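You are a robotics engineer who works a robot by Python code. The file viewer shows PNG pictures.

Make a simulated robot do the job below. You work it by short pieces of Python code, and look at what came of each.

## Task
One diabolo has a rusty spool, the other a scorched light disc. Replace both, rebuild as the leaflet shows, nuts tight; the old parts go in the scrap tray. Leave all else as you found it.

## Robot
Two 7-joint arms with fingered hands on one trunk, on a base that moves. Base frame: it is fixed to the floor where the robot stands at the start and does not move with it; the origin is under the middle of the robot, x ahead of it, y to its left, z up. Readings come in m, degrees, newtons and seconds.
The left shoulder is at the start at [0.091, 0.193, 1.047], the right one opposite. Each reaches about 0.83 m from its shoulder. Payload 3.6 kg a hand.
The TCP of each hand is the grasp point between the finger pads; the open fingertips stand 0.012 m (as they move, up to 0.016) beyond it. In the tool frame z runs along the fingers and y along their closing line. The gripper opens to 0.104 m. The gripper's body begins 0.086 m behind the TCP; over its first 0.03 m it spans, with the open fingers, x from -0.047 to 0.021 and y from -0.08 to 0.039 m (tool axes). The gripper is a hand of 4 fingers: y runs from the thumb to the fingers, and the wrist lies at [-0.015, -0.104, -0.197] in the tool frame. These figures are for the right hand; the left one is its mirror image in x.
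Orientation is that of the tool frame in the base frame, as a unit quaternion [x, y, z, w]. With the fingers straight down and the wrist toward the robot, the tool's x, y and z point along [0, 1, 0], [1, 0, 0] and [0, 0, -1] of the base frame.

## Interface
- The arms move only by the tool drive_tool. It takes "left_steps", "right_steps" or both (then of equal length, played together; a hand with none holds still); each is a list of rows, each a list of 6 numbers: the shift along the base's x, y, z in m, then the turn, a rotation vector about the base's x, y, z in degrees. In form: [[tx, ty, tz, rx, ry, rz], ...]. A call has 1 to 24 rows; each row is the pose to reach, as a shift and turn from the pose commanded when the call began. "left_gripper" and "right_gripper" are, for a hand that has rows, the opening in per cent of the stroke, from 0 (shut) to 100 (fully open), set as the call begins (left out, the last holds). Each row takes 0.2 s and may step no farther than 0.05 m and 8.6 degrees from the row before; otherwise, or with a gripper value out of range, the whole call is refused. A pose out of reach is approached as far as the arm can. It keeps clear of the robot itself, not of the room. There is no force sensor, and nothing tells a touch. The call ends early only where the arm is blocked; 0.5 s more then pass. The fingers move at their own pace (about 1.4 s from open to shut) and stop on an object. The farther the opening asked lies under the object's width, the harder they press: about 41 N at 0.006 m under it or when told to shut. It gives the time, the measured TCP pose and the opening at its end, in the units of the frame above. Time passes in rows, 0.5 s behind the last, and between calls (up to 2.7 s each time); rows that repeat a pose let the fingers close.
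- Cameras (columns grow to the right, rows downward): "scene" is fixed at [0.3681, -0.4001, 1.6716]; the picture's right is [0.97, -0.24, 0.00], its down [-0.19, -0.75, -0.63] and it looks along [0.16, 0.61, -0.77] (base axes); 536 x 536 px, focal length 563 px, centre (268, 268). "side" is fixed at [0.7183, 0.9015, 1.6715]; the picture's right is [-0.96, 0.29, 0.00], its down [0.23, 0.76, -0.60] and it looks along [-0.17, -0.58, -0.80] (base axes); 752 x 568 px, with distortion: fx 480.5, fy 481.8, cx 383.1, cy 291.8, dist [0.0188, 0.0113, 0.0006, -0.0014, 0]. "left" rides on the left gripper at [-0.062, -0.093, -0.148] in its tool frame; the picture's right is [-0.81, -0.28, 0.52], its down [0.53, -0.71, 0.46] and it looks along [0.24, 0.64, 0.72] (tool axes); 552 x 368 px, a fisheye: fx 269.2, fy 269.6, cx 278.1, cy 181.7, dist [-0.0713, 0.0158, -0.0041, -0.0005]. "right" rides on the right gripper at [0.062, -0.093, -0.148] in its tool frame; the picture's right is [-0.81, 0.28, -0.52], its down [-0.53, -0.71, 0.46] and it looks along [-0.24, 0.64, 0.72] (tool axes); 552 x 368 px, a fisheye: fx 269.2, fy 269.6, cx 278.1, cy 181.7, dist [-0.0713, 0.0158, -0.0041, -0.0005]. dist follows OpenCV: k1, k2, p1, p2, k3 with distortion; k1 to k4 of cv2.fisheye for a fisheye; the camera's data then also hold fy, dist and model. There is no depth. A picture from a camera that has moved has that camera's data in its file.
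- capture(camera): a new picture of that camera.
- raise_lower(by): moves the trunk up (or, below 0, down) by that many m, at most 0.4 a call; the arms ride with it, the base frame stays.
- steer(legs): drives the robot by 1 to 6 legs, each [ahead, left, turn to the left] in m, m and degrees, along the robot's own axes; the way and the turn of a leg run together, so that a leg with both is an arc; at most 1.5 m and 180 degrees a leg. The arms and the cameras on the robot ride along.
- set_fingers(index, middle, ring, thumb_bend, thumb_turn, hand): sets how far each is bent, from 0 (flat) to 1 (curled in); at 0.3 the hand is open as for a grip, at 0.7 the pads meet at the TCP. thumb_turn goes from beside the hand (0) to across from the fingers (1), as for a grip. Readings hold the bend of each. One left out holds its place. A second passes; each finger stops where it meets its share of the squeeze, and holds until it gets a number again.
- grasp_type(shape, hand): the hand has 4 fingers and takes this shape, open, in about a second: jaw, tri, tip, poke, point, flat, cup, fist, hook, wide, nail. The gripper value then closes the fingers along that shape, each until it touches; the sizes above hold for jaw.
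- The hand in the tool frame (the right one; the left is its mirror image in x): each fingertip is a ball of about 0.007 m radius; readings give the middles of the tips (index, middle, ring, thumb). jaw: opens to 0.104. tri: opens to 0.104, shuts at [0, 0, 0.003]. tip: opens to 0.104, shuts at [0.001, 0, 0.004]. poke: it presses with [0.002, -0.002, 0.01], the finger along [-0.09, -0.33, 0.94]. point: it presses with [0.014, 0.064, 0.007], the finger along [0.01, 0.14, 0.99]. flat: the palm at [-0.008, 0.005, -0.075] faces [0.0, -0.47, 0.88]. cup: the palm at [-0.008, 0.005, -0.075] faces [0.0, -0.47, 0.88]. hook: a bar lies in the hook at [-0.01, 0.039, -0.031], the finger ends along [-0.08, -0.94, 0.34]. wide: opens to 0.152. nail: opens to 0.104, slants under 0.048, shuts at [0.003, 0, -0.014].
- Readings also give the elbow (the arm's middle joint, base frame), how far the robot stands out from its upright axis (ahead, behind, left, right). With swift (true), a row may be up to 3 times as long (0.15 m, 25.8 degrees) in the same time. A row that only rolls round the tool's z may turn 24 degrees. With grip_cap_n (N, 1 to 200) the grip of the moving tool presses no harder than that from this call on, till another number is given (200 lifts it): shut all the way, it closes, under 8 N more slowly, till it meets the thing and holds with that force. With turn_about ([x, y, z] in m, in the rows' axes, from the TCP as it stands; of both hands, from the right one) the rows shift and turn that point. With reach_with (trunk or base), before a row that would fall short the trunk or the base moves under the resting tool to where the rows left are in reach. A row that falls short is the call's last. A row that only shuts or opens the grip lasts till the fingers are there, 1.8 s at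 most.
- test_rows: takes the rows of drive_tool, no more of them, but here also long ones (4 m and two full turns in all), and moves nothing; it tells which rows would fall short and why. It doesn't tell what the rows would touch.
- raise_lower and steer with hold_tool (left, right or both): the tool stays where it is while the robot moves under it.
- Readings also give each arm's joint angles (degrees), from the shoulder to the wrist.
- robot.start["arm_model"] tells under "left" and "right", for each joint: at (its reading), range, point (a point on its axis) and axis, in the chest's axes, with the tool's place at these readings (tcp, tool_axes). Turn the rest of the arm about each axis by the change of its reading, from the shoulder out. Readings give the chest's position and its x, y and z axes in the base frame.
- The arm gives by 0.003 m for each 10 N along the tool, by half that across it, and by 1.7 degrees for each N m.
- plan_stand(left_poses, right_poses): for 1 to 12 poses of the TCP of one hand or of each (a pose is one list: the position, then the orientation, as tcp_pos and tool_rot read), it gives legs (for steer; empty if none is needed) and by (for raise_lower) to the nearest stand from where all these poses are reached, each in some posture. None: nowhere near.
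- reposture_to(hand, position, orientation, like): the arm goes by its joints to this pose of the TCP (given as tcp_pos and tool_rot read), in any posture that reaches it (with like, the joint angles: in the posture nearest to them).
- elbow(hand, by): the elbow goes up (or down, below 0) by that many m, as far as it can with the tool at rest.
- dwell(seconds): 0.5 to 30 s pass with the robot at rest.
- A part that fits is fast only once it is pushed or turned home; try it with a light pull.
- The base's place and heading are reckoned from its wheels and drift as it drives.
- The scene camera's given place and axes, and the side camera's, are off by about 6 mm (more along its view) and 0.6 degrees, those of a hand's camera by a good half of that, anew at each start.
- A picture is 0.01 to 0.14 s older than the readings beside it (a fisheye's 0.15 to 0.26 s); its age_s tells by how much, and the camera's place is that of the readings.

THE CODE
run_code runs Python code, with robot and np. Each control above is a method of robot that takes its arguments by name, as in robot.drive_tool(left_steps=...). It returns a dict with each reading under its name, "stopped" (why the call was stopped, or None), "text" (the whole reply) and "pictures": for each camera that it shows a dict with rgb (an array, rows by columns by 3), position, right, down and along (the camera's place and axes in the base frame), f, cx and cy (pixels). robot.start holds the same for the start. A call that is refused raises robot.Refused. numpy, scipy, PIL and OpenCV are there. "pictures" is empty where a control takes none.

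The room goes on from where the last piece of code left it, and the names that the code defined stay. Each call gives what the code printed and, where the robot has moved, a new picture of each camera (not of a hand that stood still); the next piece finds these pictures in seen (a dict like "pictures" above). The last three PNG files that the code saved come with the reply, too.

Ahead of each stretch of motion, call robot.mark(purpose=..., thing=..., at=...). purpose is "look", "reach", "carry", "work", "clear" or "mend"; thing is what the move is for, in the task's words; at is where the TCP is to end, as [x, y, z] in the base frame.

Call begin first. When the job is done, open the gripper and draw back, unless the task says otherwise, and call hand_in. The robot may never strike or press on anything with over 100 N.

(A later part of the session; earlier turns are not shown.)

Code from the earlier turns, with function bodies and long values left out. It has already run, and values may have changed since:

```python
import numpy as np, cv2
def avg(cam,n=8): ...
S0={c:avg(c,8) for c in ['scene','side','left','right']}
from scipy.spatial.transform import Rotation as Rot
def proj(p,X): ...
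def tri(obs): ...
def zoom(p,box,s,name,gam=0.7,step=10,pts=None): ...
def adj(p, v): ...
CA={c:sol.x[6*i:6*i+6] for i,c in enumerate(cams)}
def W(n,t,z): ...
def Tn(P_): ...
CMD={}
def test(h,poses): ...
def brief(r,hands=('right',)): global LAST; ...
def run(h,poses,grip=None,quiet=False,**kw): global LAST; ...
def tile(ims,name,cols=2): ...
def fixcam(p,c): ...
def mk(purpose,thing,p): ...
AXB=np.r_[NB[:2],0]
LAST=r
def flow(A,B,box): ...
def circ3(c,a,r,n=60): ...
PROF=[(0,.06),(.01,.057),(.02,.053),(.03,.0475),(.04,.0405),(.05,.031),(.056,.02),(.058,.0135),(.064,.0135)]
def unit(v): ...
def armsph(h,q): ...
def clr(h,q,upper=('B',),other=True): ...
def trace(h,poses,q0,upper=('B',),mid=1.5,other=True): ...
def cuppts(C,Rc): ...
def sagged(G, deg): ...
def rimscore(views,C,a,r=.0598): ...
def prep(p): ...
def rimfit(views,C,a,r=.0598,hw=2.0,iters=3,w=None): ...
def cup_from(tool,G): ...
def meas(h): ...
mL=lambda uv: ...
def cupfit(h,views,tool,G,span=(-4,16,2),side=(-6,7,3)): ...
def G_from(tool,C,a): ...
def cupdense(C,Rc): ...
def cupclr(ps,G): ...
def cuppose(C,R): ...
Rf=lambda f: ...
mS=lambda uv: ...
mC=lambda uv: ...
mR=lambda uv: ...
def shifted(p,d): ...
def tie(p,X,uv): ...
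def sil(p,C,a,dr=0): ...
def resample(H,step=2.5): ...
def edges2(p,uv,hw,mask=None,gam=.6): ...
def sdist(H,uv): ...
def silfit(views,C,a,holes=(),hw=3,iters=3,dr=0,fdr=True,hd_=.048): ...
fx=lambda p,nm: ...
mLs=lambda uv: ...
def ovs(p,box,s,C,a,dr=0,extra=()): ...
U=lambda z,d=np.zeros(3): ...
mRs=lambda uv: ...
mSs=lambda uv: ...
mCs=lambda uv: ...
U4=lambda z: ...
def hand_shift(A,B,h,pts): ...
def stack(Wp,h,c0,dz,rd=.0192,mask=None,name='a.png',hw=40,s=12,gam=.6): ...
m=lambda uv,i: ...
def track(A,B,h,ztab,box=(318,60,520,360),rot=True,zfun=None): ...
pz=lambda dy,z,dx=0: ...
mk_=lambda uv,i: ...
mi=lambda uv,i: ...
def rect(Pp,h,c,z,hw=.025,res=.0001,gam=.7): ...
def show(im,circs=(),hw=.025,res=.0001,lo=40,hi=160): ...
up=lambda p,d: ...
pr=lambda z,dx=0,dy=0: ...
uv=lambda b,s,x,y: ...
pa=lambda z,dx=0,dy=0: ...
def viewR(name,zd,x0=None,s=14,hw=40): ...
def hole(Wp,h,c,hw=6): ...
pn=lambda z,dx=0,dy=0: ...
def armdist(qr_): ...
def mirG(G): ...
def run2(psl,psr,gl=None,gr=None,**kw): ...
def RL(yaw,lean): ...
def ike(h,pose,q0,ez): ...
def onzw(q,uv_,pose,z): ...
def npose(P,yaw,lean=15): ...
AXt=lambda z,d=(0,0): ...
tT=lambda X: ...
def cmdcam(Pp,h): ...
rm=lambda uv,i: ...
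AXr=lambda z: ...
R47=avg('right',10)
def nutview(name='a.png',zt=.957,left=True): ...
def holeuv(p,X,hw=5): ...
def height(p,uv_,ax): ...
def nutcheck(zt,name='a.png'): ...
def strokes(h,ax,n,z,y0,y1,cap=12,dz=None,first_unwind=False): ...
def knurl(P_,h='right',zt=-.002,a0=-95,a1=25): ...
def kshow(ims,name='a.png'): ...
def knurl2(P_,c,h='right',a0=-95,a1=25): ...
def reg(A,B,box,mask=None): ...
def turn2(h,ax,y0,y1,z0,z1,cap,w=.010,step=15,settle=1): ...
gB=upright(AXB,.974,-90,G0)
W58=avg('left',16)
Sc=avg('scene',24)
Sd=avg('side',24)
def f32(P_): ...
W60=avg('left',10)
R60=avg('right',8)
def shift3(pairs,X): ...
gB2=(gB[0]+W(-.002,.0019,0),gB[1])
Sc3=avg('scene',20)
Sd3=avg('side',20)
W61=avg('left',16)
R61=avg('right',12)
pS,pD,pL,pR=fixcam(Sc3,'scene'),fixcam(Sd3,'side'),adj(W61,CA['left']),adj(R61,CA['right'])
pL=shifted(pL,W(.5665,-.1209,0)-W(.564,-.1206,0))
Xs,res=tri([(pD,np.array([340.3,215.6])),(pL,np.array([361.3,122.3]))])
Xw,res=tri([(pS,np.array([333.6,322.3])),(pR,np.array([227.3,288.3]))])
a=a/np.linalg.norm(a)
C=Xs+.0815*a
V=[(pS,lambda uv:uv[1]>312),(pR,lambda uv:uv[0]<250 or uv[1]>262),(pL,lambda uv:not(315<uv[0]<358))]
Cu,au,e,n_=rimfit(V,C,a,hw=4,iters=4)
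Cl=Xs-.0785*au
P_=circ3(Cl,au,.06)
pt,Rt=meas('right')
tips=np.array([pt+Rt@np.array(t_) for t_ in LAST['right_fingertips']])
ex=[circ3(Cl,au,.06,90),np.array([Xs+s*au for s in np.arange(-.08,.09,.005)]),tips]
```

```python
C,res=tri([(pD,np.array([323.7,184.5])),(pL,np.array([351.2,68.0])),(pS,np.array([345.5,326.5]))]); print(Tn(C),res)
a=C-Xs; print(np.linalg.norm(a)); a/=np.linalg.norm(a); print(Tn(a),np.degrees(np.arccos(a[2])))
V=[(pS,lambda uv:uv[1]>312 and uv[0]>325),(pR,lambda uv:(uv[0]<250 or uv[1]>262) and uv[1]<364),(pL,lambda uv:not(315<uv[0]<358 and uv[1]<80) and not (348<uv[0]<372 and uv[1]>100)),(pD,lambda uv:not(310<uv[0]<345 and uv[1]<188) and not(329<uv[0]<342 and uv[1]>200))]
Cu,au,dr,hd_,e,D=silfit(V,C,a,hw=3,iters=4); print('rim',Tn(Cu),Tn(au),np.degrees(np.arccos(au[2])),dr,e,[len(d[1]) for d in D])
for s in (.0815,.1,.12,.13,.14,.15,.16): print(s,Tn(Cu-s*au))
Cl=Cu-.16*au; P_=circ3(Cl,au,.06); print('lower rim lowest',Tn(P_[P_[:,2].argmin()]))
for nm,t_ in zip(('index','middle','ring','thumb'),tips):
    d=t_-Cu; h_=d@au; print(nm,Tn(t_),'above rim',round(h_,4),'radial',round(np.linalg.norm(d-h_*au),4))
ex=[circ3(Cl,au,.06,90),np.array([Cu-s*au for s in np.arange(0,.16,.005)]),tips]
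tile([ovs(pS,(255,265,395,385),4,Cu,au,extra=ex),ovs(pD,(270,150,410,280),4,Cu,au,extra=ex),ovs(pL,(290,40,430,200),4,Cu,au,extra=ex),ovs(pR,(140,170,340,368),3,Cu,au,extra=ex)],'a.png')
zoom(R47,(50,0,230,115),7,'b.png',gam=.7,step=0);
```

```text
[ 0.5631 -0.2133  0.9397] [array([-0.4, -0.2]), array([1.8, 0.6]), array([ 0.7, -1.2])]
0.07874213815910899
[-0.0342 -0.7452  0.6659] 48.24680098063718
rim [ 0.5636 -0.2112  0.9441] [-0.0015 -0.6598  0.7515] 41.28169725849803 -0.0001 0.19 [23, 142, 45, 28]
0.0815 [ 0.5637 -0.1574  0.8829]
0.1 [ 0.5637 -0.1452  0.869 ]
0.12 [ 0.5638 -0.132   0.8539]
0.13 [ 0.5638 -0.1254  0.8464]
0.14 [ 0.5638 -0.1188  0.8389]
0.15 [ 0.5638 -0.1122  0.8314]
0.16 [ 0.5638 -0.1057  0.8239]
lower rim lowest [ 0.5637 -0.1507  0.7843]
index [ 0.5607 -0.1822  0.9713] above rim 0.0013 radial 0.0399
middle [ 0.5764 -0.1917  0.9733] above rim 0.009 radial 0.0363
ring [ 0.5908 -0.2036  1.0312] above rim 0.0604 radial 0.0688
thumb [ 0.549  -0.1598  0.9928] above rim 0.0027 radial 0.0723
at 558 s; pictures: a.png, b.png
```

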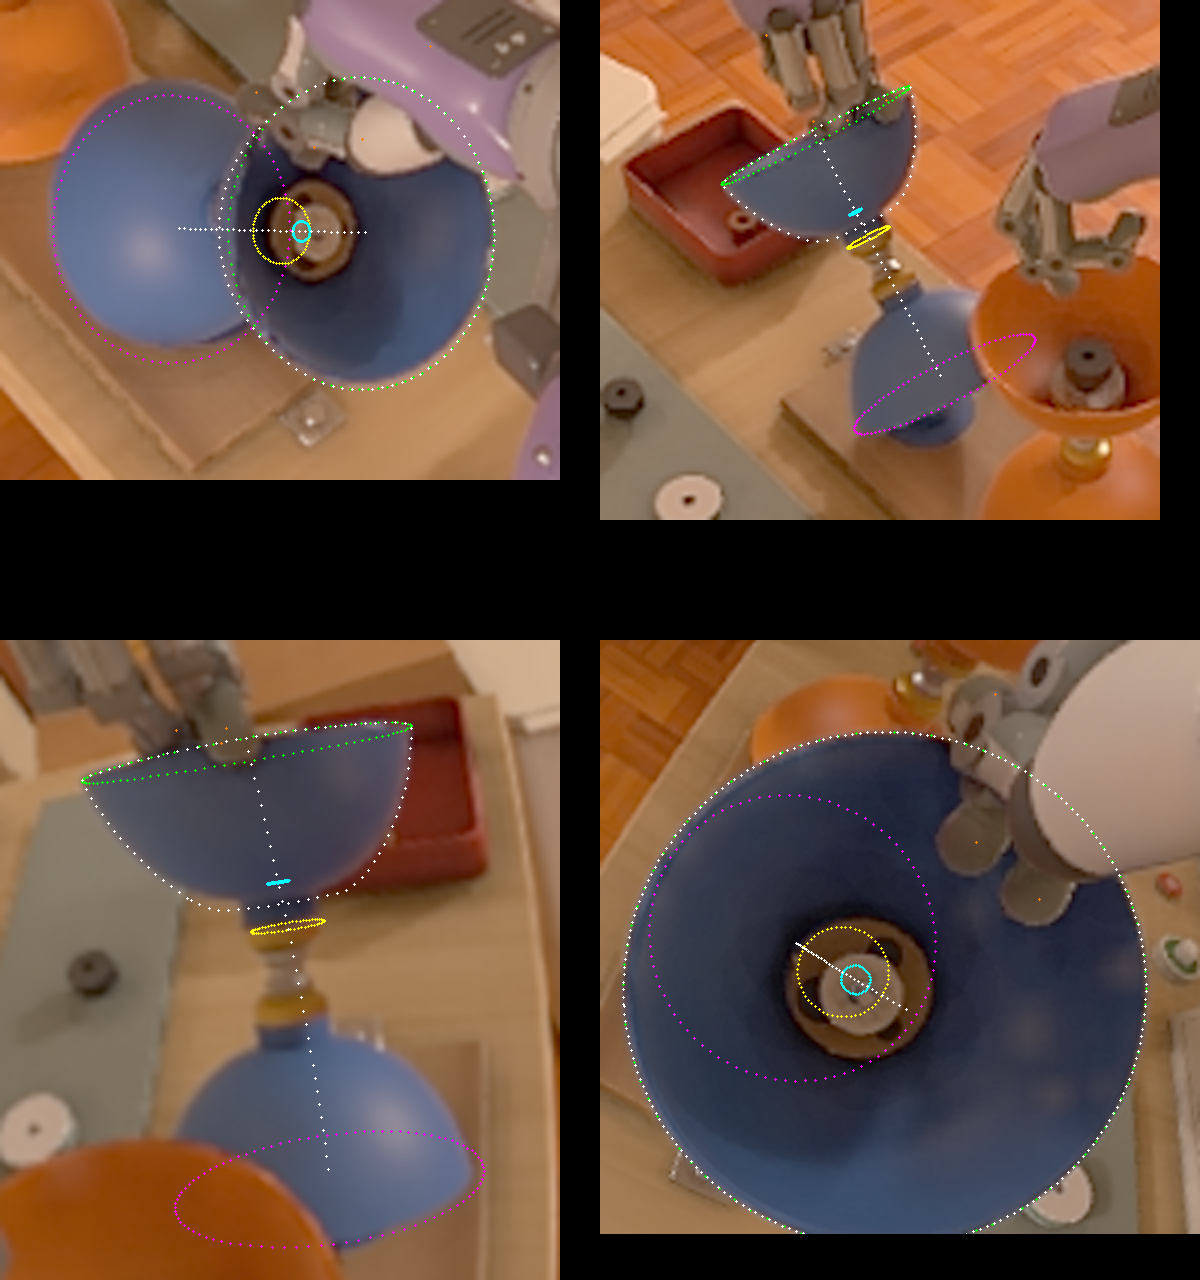

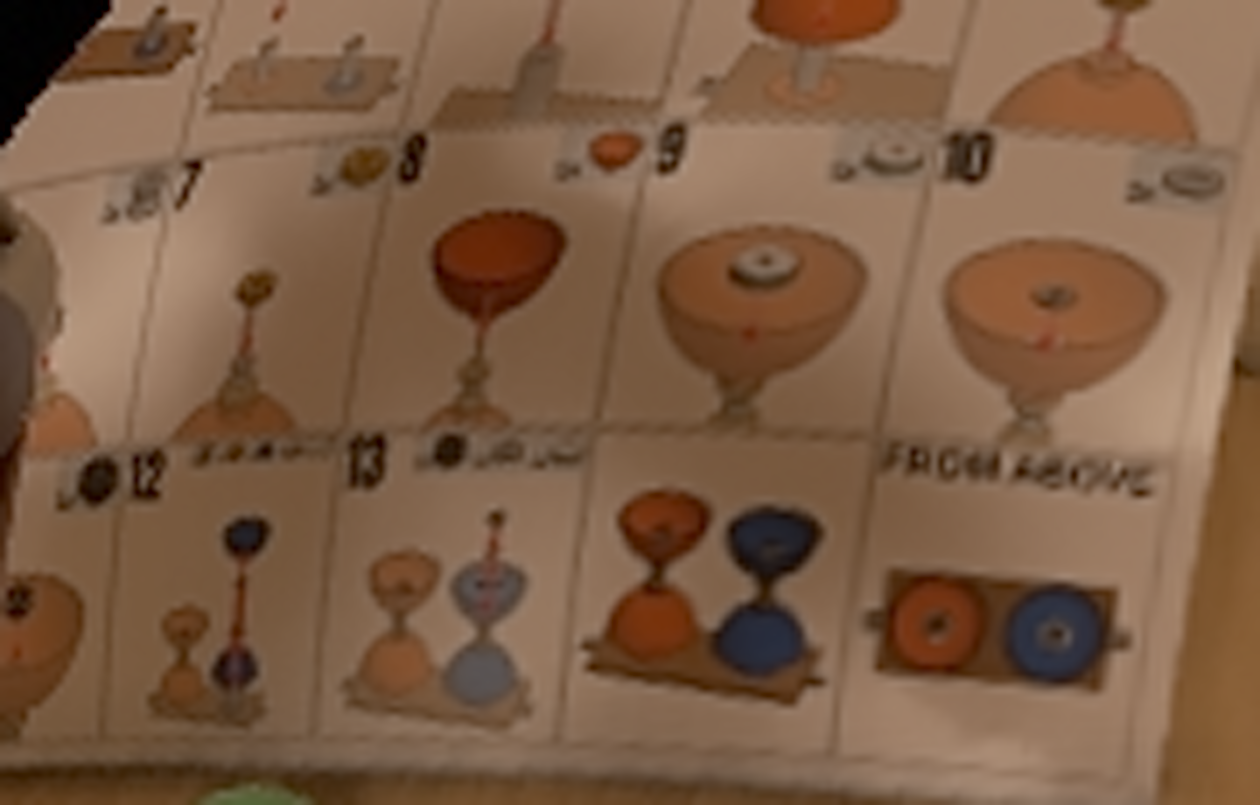

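```python
print(np.round(PROF,4))
# calibrate the three outside cameras on the upright blue diabolo seen just before
pS0,pD0=fixcam(Sc,'scene'),fixcam(Sd,'side'); pL0=shifted(adj(W58,CA['left']),W(.5665,-.1209,0)-W(.564,-.1206,0))
Vl0=[(pS0,lambda uv:uv[1]>318),(pD0,lambda uv:uv[1]>232 and uv[0]<362),(pL0,lambda uv:uv[0]>368 and uv[1]>130)]
Cl0,al0,dr,hd_,e,D=silfit(Vl0,np.r_[AXB[:2],.8148],np.array([0,0,-1.]),hw=3,iters=4); print('upright lower',Tn(Cl0),Tn(al0),dr,e,[len(d[1]) for d in D])
Vl=[(pS,lambda uv:uv[0]<308 and (uv[1]>305 or uv[0]>288)),(pD,lambda uv:uv[0]<361 and not(uv[1]<230 and uv[0]<352)),(pL,lambda uv:(uv[1]<160 or uv[0]>378) and not(350<uv[0]<390 and uv[1]<145))]
for tl in (38,44,50):
    a0=W(0,-np.sin(np.radians(tl)),np.cos(np.radians(tl)))
    Cl,al,dr,hd_,e,D=silfit(Vl,Xs-.0785*a0,-a0,hw=4,iters=5); P_=circ3(Cl,al,.06)
    print(tl,'lower',Tn(Cl),Tn(-al),np.degrees(np.arccos(-al[2])).round(1),dr,e,[len(d[1]) for d in D],'lowest',Tn(P_[P_[:,2].argmin()]))
for s in (.02,.03,.035,.039,.048,.064,.0785): print(s,Tn(Cl-s*al))
tile([ovs(pS,(255,265,395,385),4,Cl,al),ovs(pD,(290,190,390,280),6,Cl,al),ovs(pL,(310,100,430,210),5,Cl,al),ovs(pD0,(290,190,390,280),6,Cl0,al0)],'a.png')
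```

```text
[[0.     0.06  ]
 [0.01   0.057 ]
 [0.02   0.053 ]
 [0.03   0.0475]
 [0.04   0.0405]
 [0.05   0.031 ]
 [0.056  0.02  ]
 [0.058  0.0135]
 [0.064  0.0135]]
upright lower [ 0.5662 -0.1218  0.8162] [-0.0393  0.031  -0.9987] -0.0003 0.29 [48, 25, 46]
38 lower [ 0.5654 -0.0998  0.8291] [ 0.0297 -0.6958  0.7177] 44.1 0.0005 0.24 [39, 25, 35] lowest [ 0.5673 -0.1428  0.7873]
44 lower [ 0.5654 -0.0998  0.8291] [ 0.0299 -0.696   0.7175] 44.2 0.0005 0.23 [39, 25, 35] lowest [ 0.5673 -0.1428  0.7873]
50 lower [ 0.5654 -0.0998  0.8291] [ 0.0299 -0.6963  0.7171] 44.2 0.0005 0.23 [39, 25, 35] lowest [ 0.5673 -0.1428  0.7873]
0.02 [ 0.566  -0.1137  0.8434]
0.03 [ 0.5663 -0.1207  0.8506]
0.035 [ 0.5665 -0.1241  0.8542]
0.039 [ 0.5666 -0.1269  0.8571]
0.048 [ 0.5669 -0.1332  0.8635]
0.064 [ 0.5673 -0.1443  0.875 ]
0.0785 [ 0.5678 -0.1544  0.8854]
at 558 s; pictures: a.png
```

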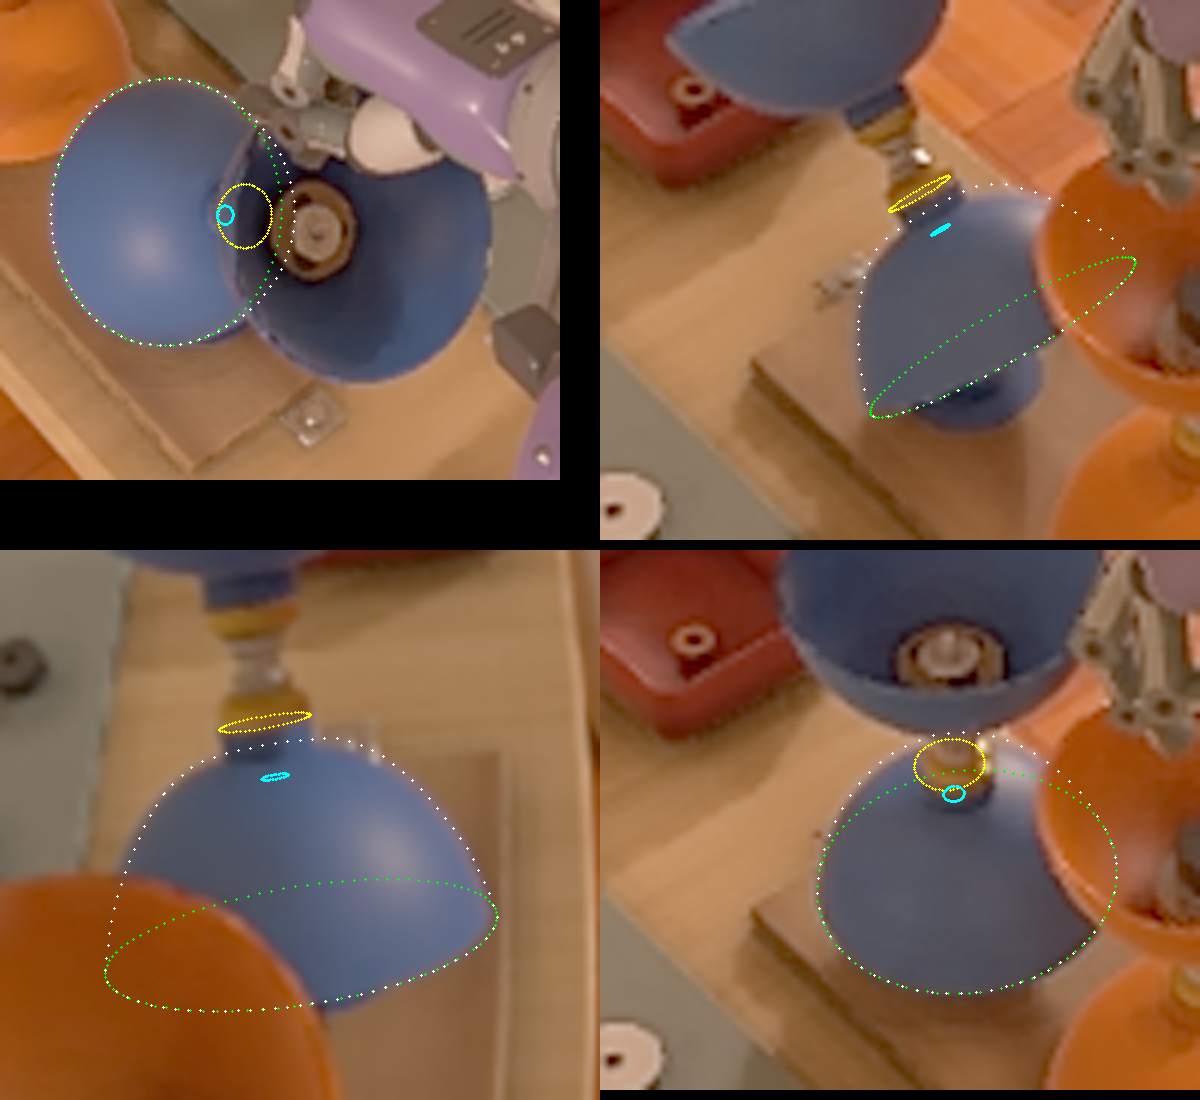

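```python
aS=(Cu-Cl)/np.linalg.norm(Cu-Cl); print(Tn(aS),np.degrees(np.arccos(aS[2])))
th0=np.arccos(aS[2]); kx=np.cross(aS,[0,0,1.]); kx/=np.linalg.norm(kx); print('axis',Tn(kx))
Cf=np.r_[AXB[:2],.974]; Rf=Rot.from_rotvec(kx*th0).as_matrix()
A_=np.eye(3)-Rf; piv=np.linalg.lstsq(np.r_[A_,[kx]],np.r_[Cf-Rf@Cu,kx@Cu],rcond=None)[0]; resid=Cf-(piv+Rf@(Cu-piv)); print('pivot',Tn(piv),Tn(resid))
H0=tuple(x.copy() for x in CMD['right'])
rad=np.cross(kx,aS); hk=Cu+.057*rad; print('hook point',Tn(hk),H0[1].T@(hk-H0[0]))
def tow(deg,lag=0.,dz=0.,dr=0.):
    k=np.radians(deg)/th0; R1=Rot.from_rotvec(kx*np.radians(deg)).as_matrix(); R2=Rot.from_rotvec(kx*np.radians(deg-lag)).as_matrix()
    hp=piv+R1@(hk+dz*aS+dr*rad-piv)+k*resid
    return hp+R2@(H0[0]-hk),R2@H0[1]
qR=LAST['right_joint angles']
for lagk in (0,.3):
    ps=[tow(d,lagk*d) for d in np.arange(4,45,4)]
    t=trace('right',ps,qR,upper=('O',),mid=.3)
    print(lagk,t[1:3],[(d,round(clr('right',q_,('O',))['arm'],3),round(clr('right',q_,('O',))['O'],3)) for d,q_ in zip(np.arange(4,45,4),t[4])][3:])
    print(Tn(ps[-1][0]),test('right',ps))
```

```text
[-0.0116 -0.6958  0.7181] 44.100716752545395
axis [-0.9999  0.0167  0.    ]
pivot [ 0.5649 -0.1291  0.8475] [ 0.0018 -0.     -0.    ]
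hook point [ 0.5643 -0.1703  0.9838] [ 0.0007  0.0071 -0.0095]
0 (np.float64(0.0), 26) [(np.int64(16), 0.097, 0.07), (np.int64(20), 0.084, 0.059), (np.int64(24), 0.072, 0.049), (np.int64(28), 0.06, 0.038), (np.int64(32), 0.048, 0.027), (np.int64(36), 0.033, 0.016), (np.int64(40), 0.018, 0.006), (np.int64(44), 0.005, -0.005)]
[ 0.5684 -0.0741  0.9676] every row is in reach
right fingertips at the last pose, as now bent (base frame): [[0.547, 0.159, 0.972], [0.561, 0.163, 0.978], [0.564, 0.196, 1.031], [0.525, 0.179, 0.972]]
0.3 (np.float64(0.0), 25) [(np.int64(16), 0.1, 0.071), (np.int64(20), 0.088, 0.061), (np.int64(24), 0.077, 0.05), (np.int64(28), 0.066, 0.04), (np.int64(32), 0.054, 0.03), (np.int64(36), 0.044, 0.019), (np.int64(40), 0.034, 0.009), (np.int64(44), 0.023, -0.002)]
[ 0.5684 -0.0723  0.9655] every row is in reach
right fingertips at the last pose, as now bent (base frame): [[0.546, 0.16, 0.968], [0.561, 0.163, 0.973], [0.569, 0.184, 1.032], [0.525, 0.18, 0.974]]
at 558 s; pictures: scene, side
```

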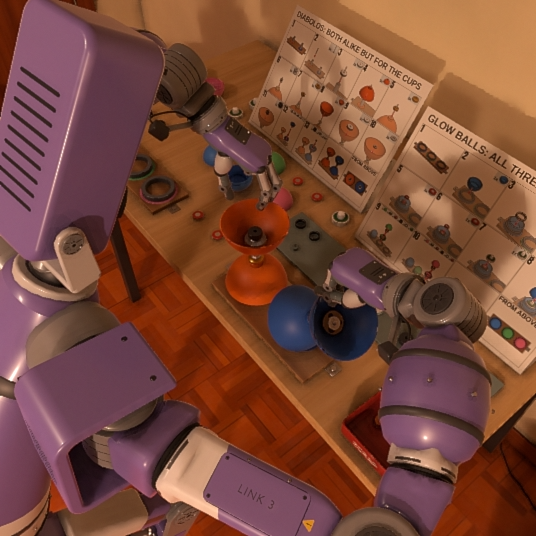

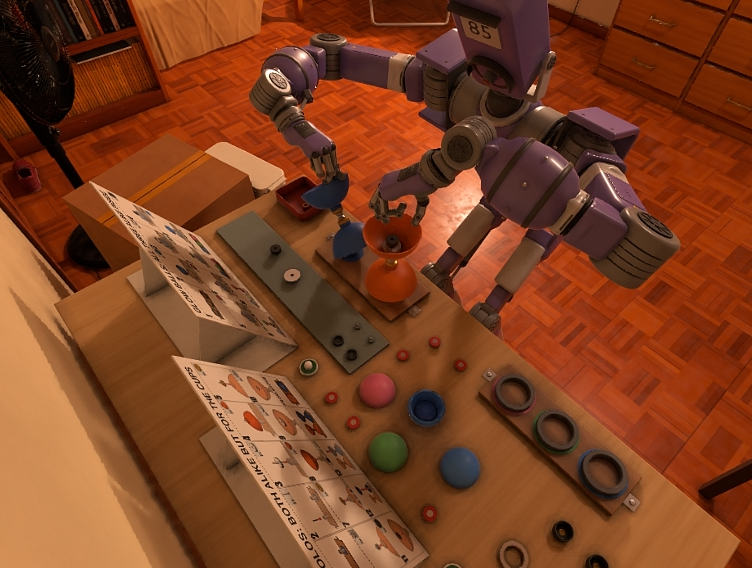

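```python
mk('mend','blue diabolo',tow(44,11)[0])
r=robot.set_fingers(index=.70,middle=.70,hand='right'); brief(r,('right',))
def bluepose(C,a,Cl_=None,name='a.png',show=True):
    global Sc3,Sd3,W61,R61
    Sc3=avg('scene',10); Sd3=avg('side',10); W61=avg('left',10); R61=avg('right',8)
    pS,pD,pR=fixcam(Sc3,'scene'),fixcam(Sd3,'side'),adj(R61,CA['right']); pL=shifted(adj(W61,CA['left']),W(.0025,-.0003,0))
    pt,Rt=meas('right'); tips=np.array([pt+Rt@np.array(t_) for t_ in LAST['right_fingertips']])
    qR=np.array(LAST['right_joint angles']); X,r_,_,_=armsph('right',qR); X=np.r_[X[:8],tips]; r_=np.r_[r_[:8],[.011]*4]
    def free(p):
        U=proj(p,X); rp=r_*p['f']/np.linalg.norm(X-p['position'],axis=1)
        return lambda uv:bool(np.all(np.linalg.norm(U-uv,axis=1)>rp+1.5))
    V=[(pS,free(pS)),(pD,free(pD)),(pL,free(pL)),(pR,lambda uv:(uv[0]<245 or uv[1]>300) and uv[1]<364)]
    C,a,dr,hd_,e,D=silfit(V,C,a,hw=4,iters=5); print('upper',Tn(C),Tn(a),np.degrees(np.arccos(a[2])).round(1),e,[len(d[1]) for d in D])
    for nm,t_ in zip(('index','middle','ring','thumb'),tips):
        d=t_-C; h_=d@a
        if nm!='ring': print('  ',nm,'above rim',round(h_,4),'radial',round(np.linalg.norm(d-h_*a),4))
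    ex=[np.array([C-s*a for s in np.arange(0,.16,.005)]),circ3(C-.16*a,a,.06,90)]
    tile([ovs(pS,(245,245,385,375),4,C,a,extra=ex),ovs(pD,(280,150,420,280),4,C,a,extra=ex),ovs(pL,(280,40,430,210),4,C,a,extra=ex),ovs(pR,(130,150,330,368),3,C,a,extra=ex)],name)
    return C,a
C1,a1=bluepose(Cu,aS)
```

```text
t=559.0 stopped=None
 right: T=[ 0.5655 -0.1733  0.9726] yaw=90.1 err(mm,T)=[ 0.6 -0.4  0.4] roterr=[0.07 0.26 0.26] w=0.0095 q=[116.8, 72.4, -70.8, 106.4, 143.0, -68.2, -61.7] elbow=[ 0.3295 -0.4815  1.0532]
   tips=[[0.0055, 0.0052, 0.0032], [-0.0097, -0.0014, 0.0032], [-0.0251, -0.0037, -0.0657], [0.014, 0.022, -0.0122]] bend=[0.71, 0.72, 1.0, 0.87, 0.97]
upper [ 0.5676 -0.2116  0.9419] [ 0.0367 -0.7282  0.6844] 46.8 0.6 [14, 18, 32, 44]
   index above rim -0.0121 radial 0.0527
   middle above rim -0.0091 radial 0.0467
   thumb above rim -0.0046 radial 0.0753
at 559 s; pictures: scene, right, side, a.png
```

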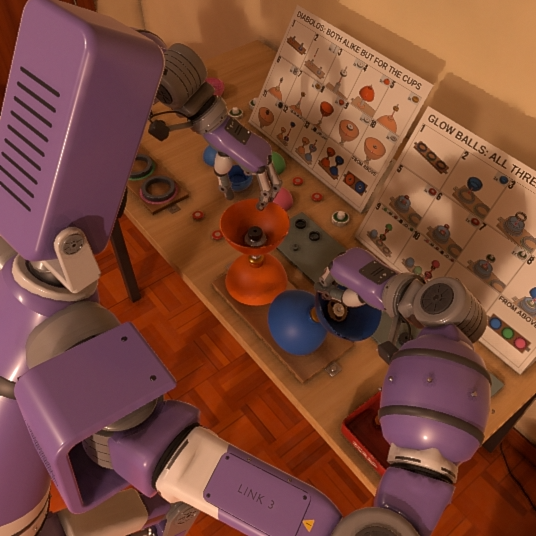

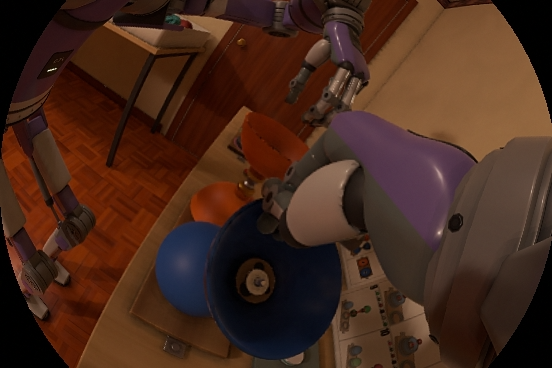

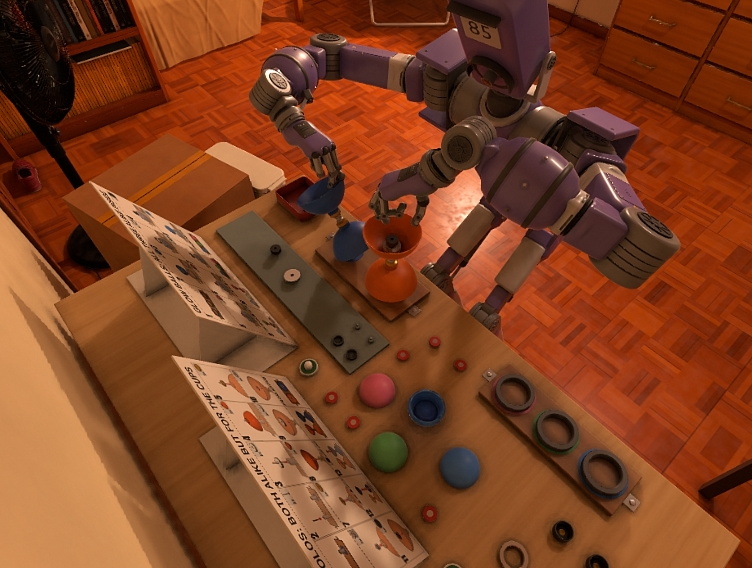

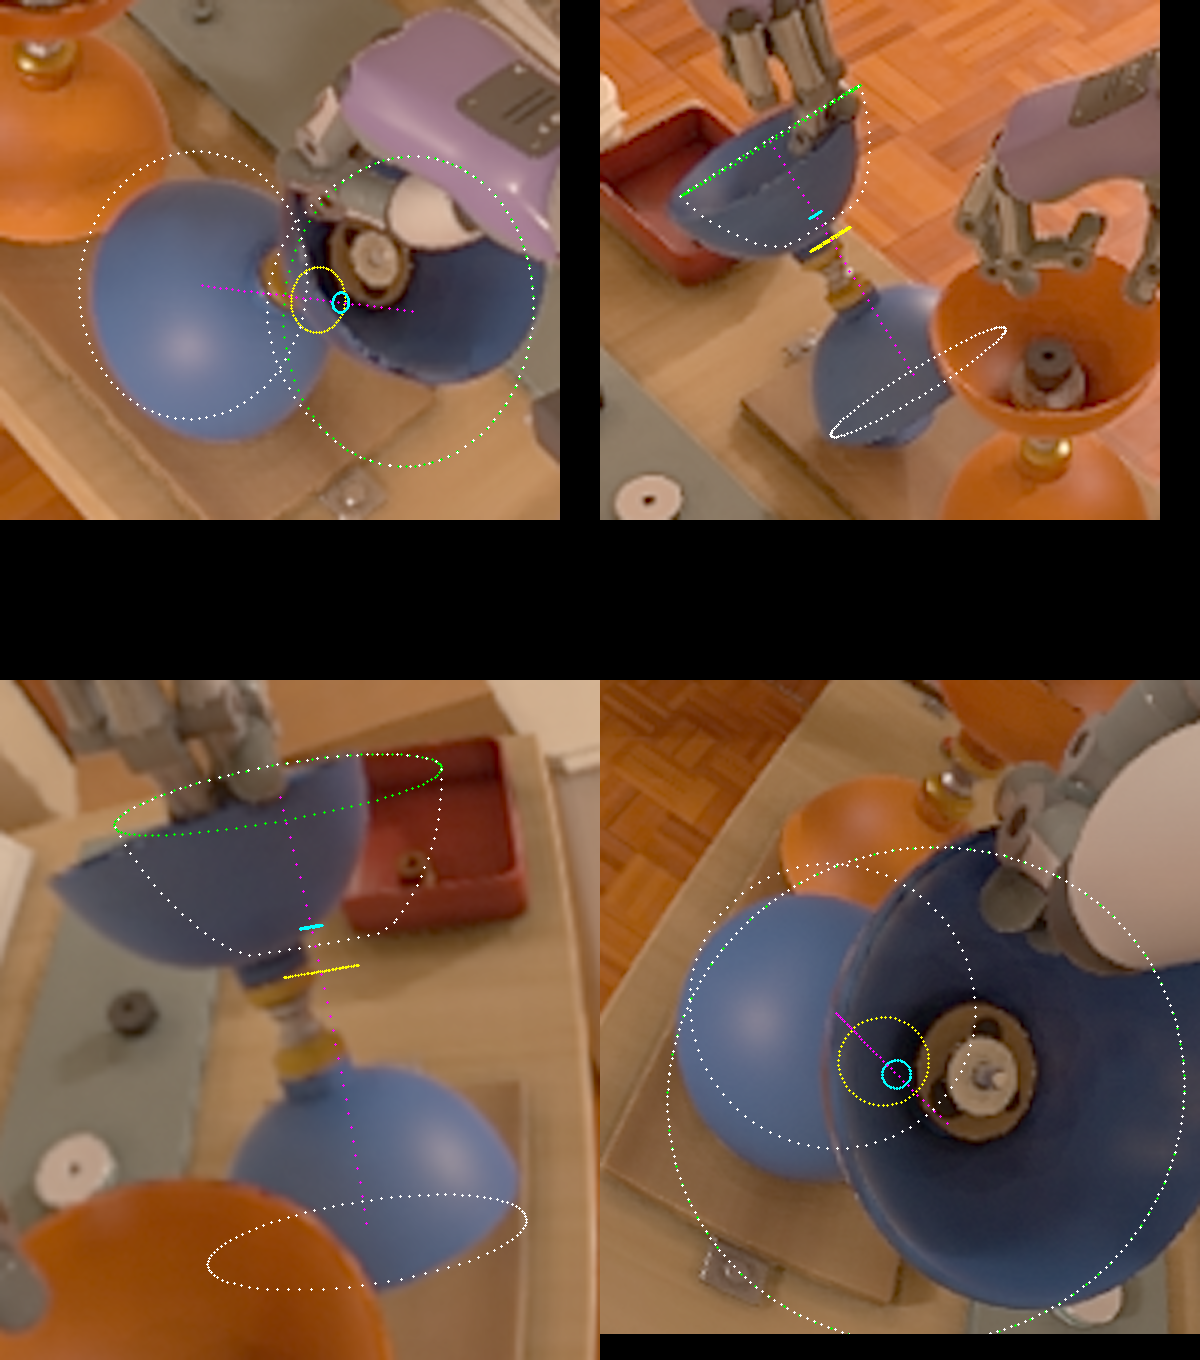

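```python
def bluemask(P_):
    im=P_['f32']; return (im[...,2]>im[...,0]*.93)&(im[...,2]>im[...,1]*.98)&(im[...,2]>12)
def cams():
    return fixcam(Sc3,'scene'),fixcam(Sd3,'side'),shifted(adj(W61,CA['left']),W(.0025,-.0003,0)),adj(R61,CA['right'])
def coarse(pv0,a0,span=25):
    P=cams(); M=[bluemask(p) for p in P]
    def sc(x):
        a=unit(W(x[0],x[1],1)); pv=pv0+W(*x[2:5]); Cu_=pv+.13*a; Cl_=pv-.03*a; s=0
        for p,m in zip(P,M):
            im=np.zeros(m.shape,np.uint8)
            for C_,a_ in ((Cu_,a),(Cl_,-a)):
                Q=np.concatenate([circ3(C_-d*a_,a_,r,24) for d,r in PROF[:7]]); cv2.fillConvexPoly(im,cv2.convexHull(np.round(proj(p,Q)*8).astype(np.int32)),1,shift=3)
            s+=(m&(im>0)).sum()/im.sum()**.5/max(m[im>0].size,1)**.5
        return -s
    T0=Tn(a0); best=min(((sc([T0[0]/T0[2]+u,T0[1]/T0[2]+v,0,0,0]),u,v) for u in np.arange(-.5,.51,.1) for v in np.arange(-.5,.51,.1)))
    from scipy.optimize import minimize
    x0=np.array([T0[0]/T0[2]+best[1],T0[1]/T0[2]+best[2],0,0,0]); s=minimize(sc,x0,method='Nelder-Mead',options=dict(initial_simplex=np.r_[[x0],x0+np.diag([.05,.05,.004,.004,.004])],maxfev=250))
    a=unit(W(s.x[0],s.x[1],1)); pv=pv0+W(*s.x[2:5]); return pv,a
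def stackfit(pv,a,name='a.png'):
    P=cams(); pS,pD,pL,pR=P
    pt,Rt=meas('right'); tips=np.array([pt+Rt@np.array(t_) for t_ in LAST['right_fingertips']])
    Ms=[bluemask(p) for p in P]
    def mk_(p,m,C_,a_,other):
        cen=proj(p,C_-.025*a_)[0]; oh=other
        def f(uv):
            if not(3<uv[0]<m.shape[1]-4 and 3<uv[1]<m.shape[0]-4): return False
            d=unit(uv-cen); i=np.round(uv-3.5*d).astype(int); o=np.round(uv+4.5*d).astype(int)
            if not(0<=o[0]<m.shape[1] and 0<=o[1]<m.shape[0]): return False
            return bool(m[i[1],i[0]]) and not bool(m[o[1],o[0]])
        return f
    out=[]
    for C_,a_ in ((pv+.13*a,a),(pv-.03*a,-a)):
        for k in range(2):
            V=[(p,mk_(p,m,C_,a_,None)) for p,m in zip(P,Ms)]
            V=[v for v in V if sum(v[1](u) for u in resample(sil(v[0],C_,a_)))>6]
            C_,a_,dr,hd_,e,D=silfit(V,C_,a_,hw=3,iters=2,fdr=False)
        out.append((C_,a_)); print(Tn(C_),Tn(a_),e,[len(d[1]) for d in D])
    (C,a1),(Cl_,a2)=out; a=unit(C-Cl_); pv=Cl_+.03*a; P_=circ3(Cl_,a,.06)
    print('len',round(np.linalg.norm(C-Cl_),4),'tilt',np.degrees(np.arccos(a[2])).round(1),'heading',np.degrees(np.arctan2(Tn(a)[1],Tn(a)[0])).round(0),'foot',Tn(pv),'lowest',Tn(P_[P_[:,2].argmin()]))
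    for nm,t_ in zip(('index','middle','ring','thumb'),tips):
        d=t_-C; h_=d@a
        if nm!='ring': print('  ',nm,'above rim',round(h_,4),'radial',round(np.linalg.norm(d-h_*a),4),Tn(d-h_*a))
    ex=[circ3(Cl_,a2,.06,90),tips]
    tile([ovs(pS,(245,245,385,375),4,C,a1,extra=ex),ovs(pD,(280,150,420,280),4,C,a1,extra=ex),ovs(pL,(280,40,430,210),4,C,a1,extra=ex),ovs(pR,(130,150,330,368),3,C,a1,extra=ex)],name)
    return C,Cl_,a,pv
pv,a=coarse(Cl+.03*aS,aS); print(Tn(pv),Tn(a))
C1,Cl1,a1,pv1=stackfit(pv,a)
```

```text
[ 0.5667 -0.1241  0.8415] [ 0.2361 -0.6511  0.7213]
[ 0.5966 -0.2062  0.9438] [ 0.2222 -0.5846  0.7803] 0.28 [21, 48, 13]
[ 0.5612 -0.1064  0.8248] [-0.1957  0.5534 -0.8096] 0.31 [60, 33, 52, 73]
len 0.1594 tilt 41.7 heading -70.0 foot [ 0.5678 -0.1252  0.8472] lowest [ 0.5762 -0.1487  0.7849]
   index above rim -0.0116 radial 0.0593 [-0.0341  0.0317  0.0367]
   middle above rim -0.0066 radial 0.0463 [-0.02    0.0289  0.0302]
   thumb above rim -0.0035 radial 0.082 [-0.0444  0.0458  0.0516]
at 559 s; pictures: a.png
```

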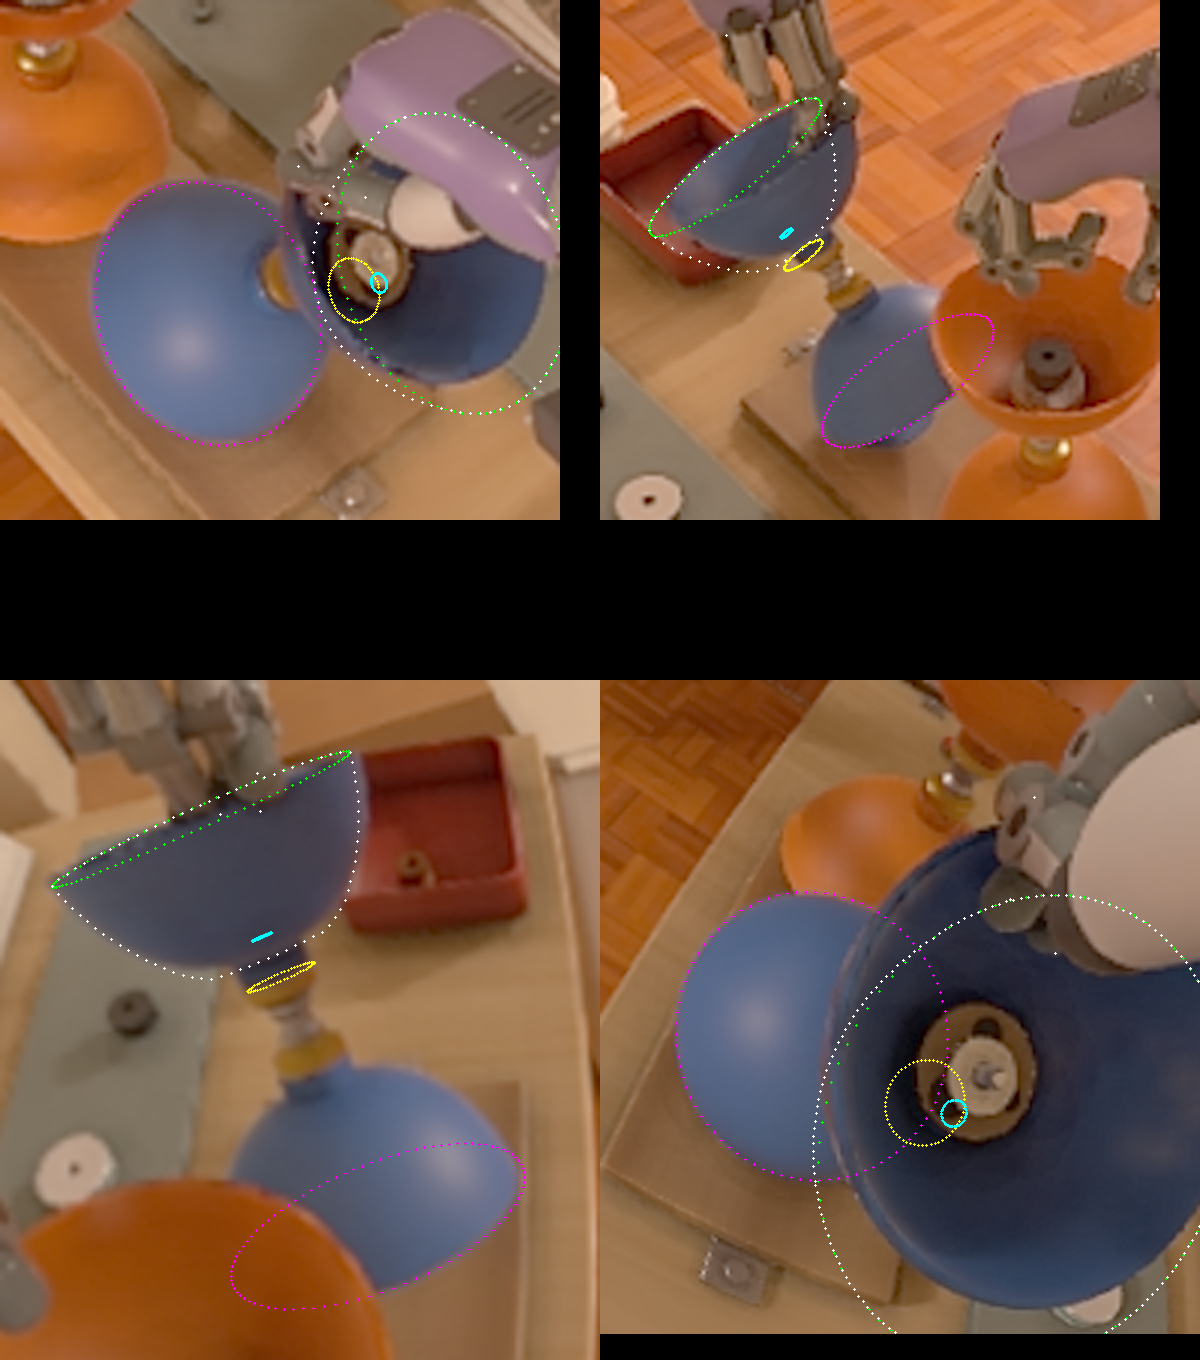

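```python
al_=unit(W(.1957,-.5534,.8096))
C1,Cl1,a1,pv1=stackfit(Cl1+.03*al_,al_)
```

```text
[ 0.5897 -0.1944  0.9582] [ 0.2088 -0.5292  0.8224] 0.3 [32, 39, 51, 100]
[ 0.5611 -0.1064  0.8247] [-0.1968  0.5538 -0.809 ] 0.32 [60, 32, 50, 73]
len 0.1624 tilt 34.7 heading -72.0 foot [ 0.5664 -0.1226  0.8494] lowest [ 0.5764 -0.1533  0.7905]
   index above rim -0.0087 radial 0.0416 [-0.0283  0.0224  0.0208]
   middle above rim -0.0051 radial 0.0274 [-0.0137  0.0184  0.015 ]
   thumb above rim 0.0021 radial 0.0629 [-0.0386  0.0373  0.0328]
at 559 s; pictures: a.png
```

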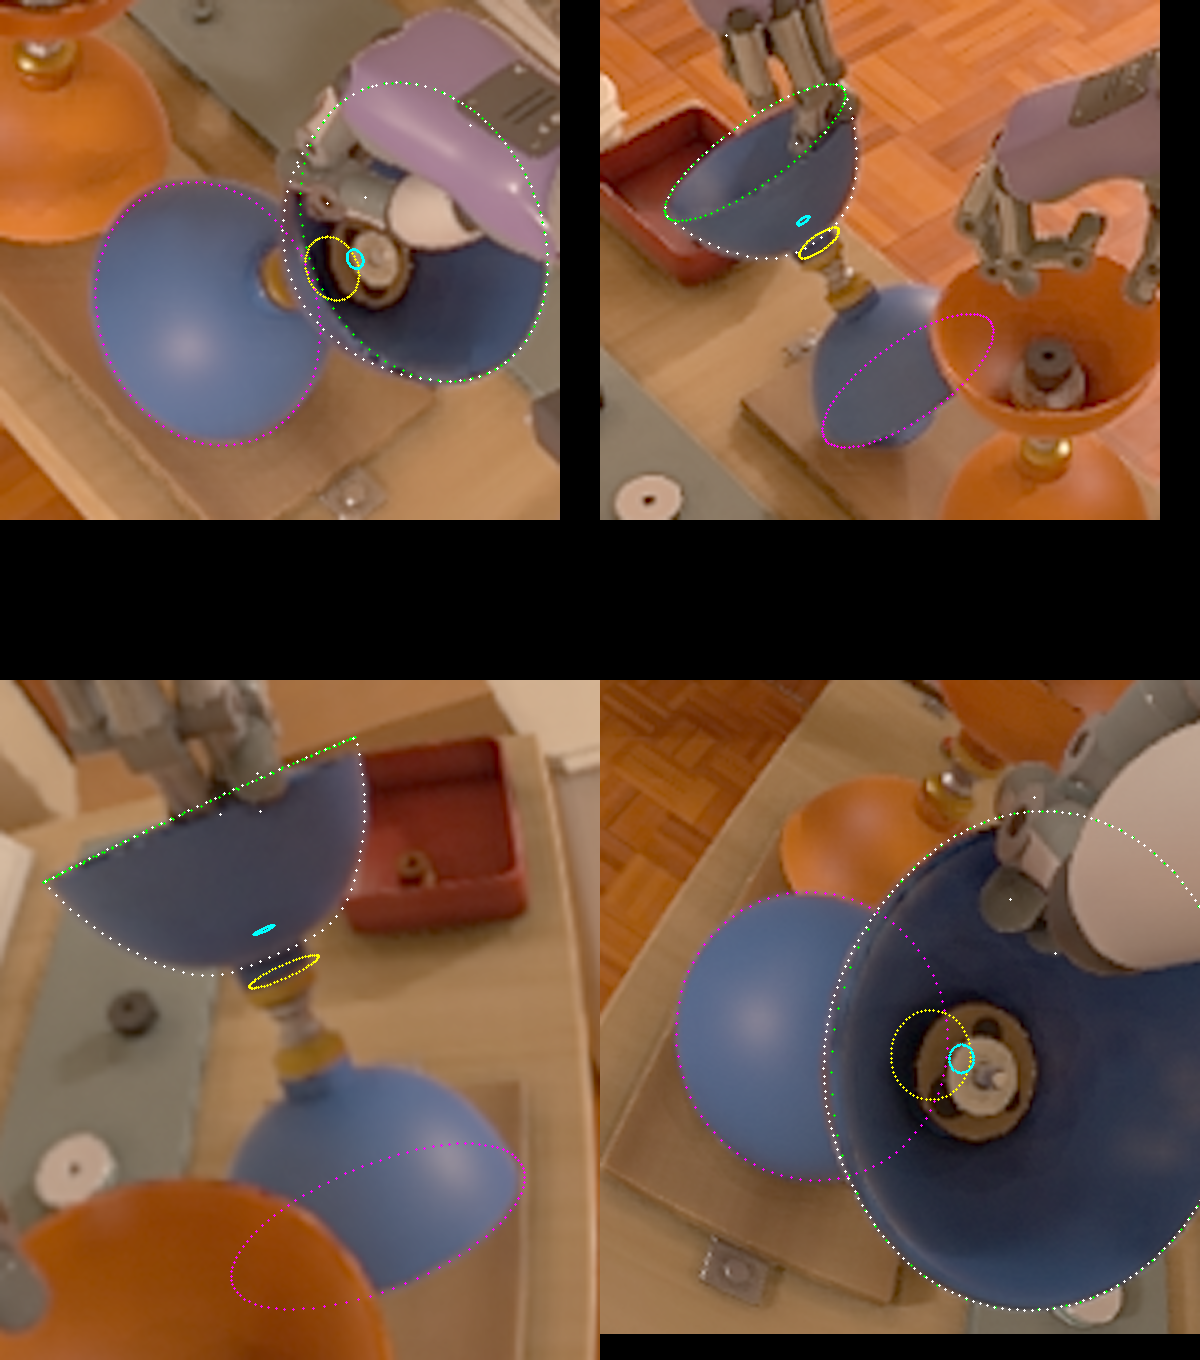

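```python
def mkarc(Cl_,a):
    th=np.arccos(a[2]); k=unit(np.cross(a,[0,0,1.])); Rf=Rot.from_rotvec(k*th).as_matrix(); Cf=np.r_[AXB[:2],.8155]
    pv=np.linalg.lstsq(np.r_[np.eye(3)-Rf,[k]],np.r_[Cf-Rf@Cl_,k@Cl_],rcond=None)[0]; rs=Cf-(pv+Rf@(Cl_-pv)); H=tuple(x.copy() for x in CMD['right'])
    print('tilt',np.degrees(th).round(1),'pivot',Tn(pv),Tn(rs))
    def f(deg):
        R1=Rot.from_rotvec(k*np.radians(deg)).as_matrix(); return pv+R1@(H[0]-pv)+rs*np.radians(deg)/th,R1@H[1]
    return f,np.degrees(th)
a1=unit(a1+al_); arc,th=mkarc(Cl1,a1)
ps=[arc(d) for d in np.linspace(0,th,10)[1:]]
t=trace('right',ps,LAST['right_joint angles'],upper=('O',),mid=.3); print(t[1:3],[(round(clr('right',q_,('O',))['arm'],3),round(clr('right',q_,('O',))['O'],3)) for q_ in t[4]]); print(Tn(ps[-1][0]))
r=run('right',[arc(d) for d in (1,2.5,4.5,6.5,8.5,10.5,12,12.5,12.5)])
Sc3=avg('scene',10); Sd3=avg('side',10); W61=avg('left',10); R61=avg('right',8)
Rk=arc(12.5)[1]@arc(0)[1].T
C2,Cl2,a2,pv2=stackfit(pv1,Rk@a1)
```

```text
tilt 35.3 pivot [ 0.5683 -0.1275  0.8446] [0.0008 0.0003 0.    ]
(np.float64(0.0), 20) [(0.136, 0.101), (0.124, 0.092), (0.112, 0.082), (0.1, 0.073), (0.089, 0.063), (0.077, 0.054), (0.067, 0.044), (0.057, 0.035), (0.048, 0.026)]
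[ 0.5395 -0.0955  0.973 ]
t=561.3 stopped=None
 right: T=[ 0.5565 -0.1472  0.9788] yaw=91.1 err(mm,T)=[ 0.5 -1.5  0.5] roterr=[ 0.11  0.33 -0.07] w=0.0094 q=[126.4, 68.5, -74.3, 114.1, 130.1, -67.6, -47.9] elbow=[ 0.354 -0.471  1.071]
   tips=[[0.0053, 0.0071, 0.0041], [-0.0106, 0.0101, 0.0051], [-0.0251, -0.0037, -0.0657], [0.0135, 0.022, -0.0124]] bend=[0.7, 0.67, 1.0, 0.88, 0.98]
[ 0.5829 -0.1679  0.9676] [ 0.082  -0.3177  0.9446] 0.26 [17, 34, 38, 109]
[ 0.5613 -0.1104  0.8197] [-0.2062  0.4162 -0.8856] 0.37 [50, 34, 49, 68]
len 0.1602 tilt 22.5 heading -69.0 foot [ 0.5654 -0.1211  0.8474] lowest [ 0.5808 -0.1622  0.7967]
   index above rim -0.0067 radial 0.0428 [-0.0307  0.026   0.0146]
   middle above rim -0.0051 radial 0.0361 [-0.015   0.0298  0.0138]
   thumb above rim 0.0053 radial 0.0628 [-0.0418  0.0413  0.0222]
at 562 s; pictures: scene, right, side, a.png
```

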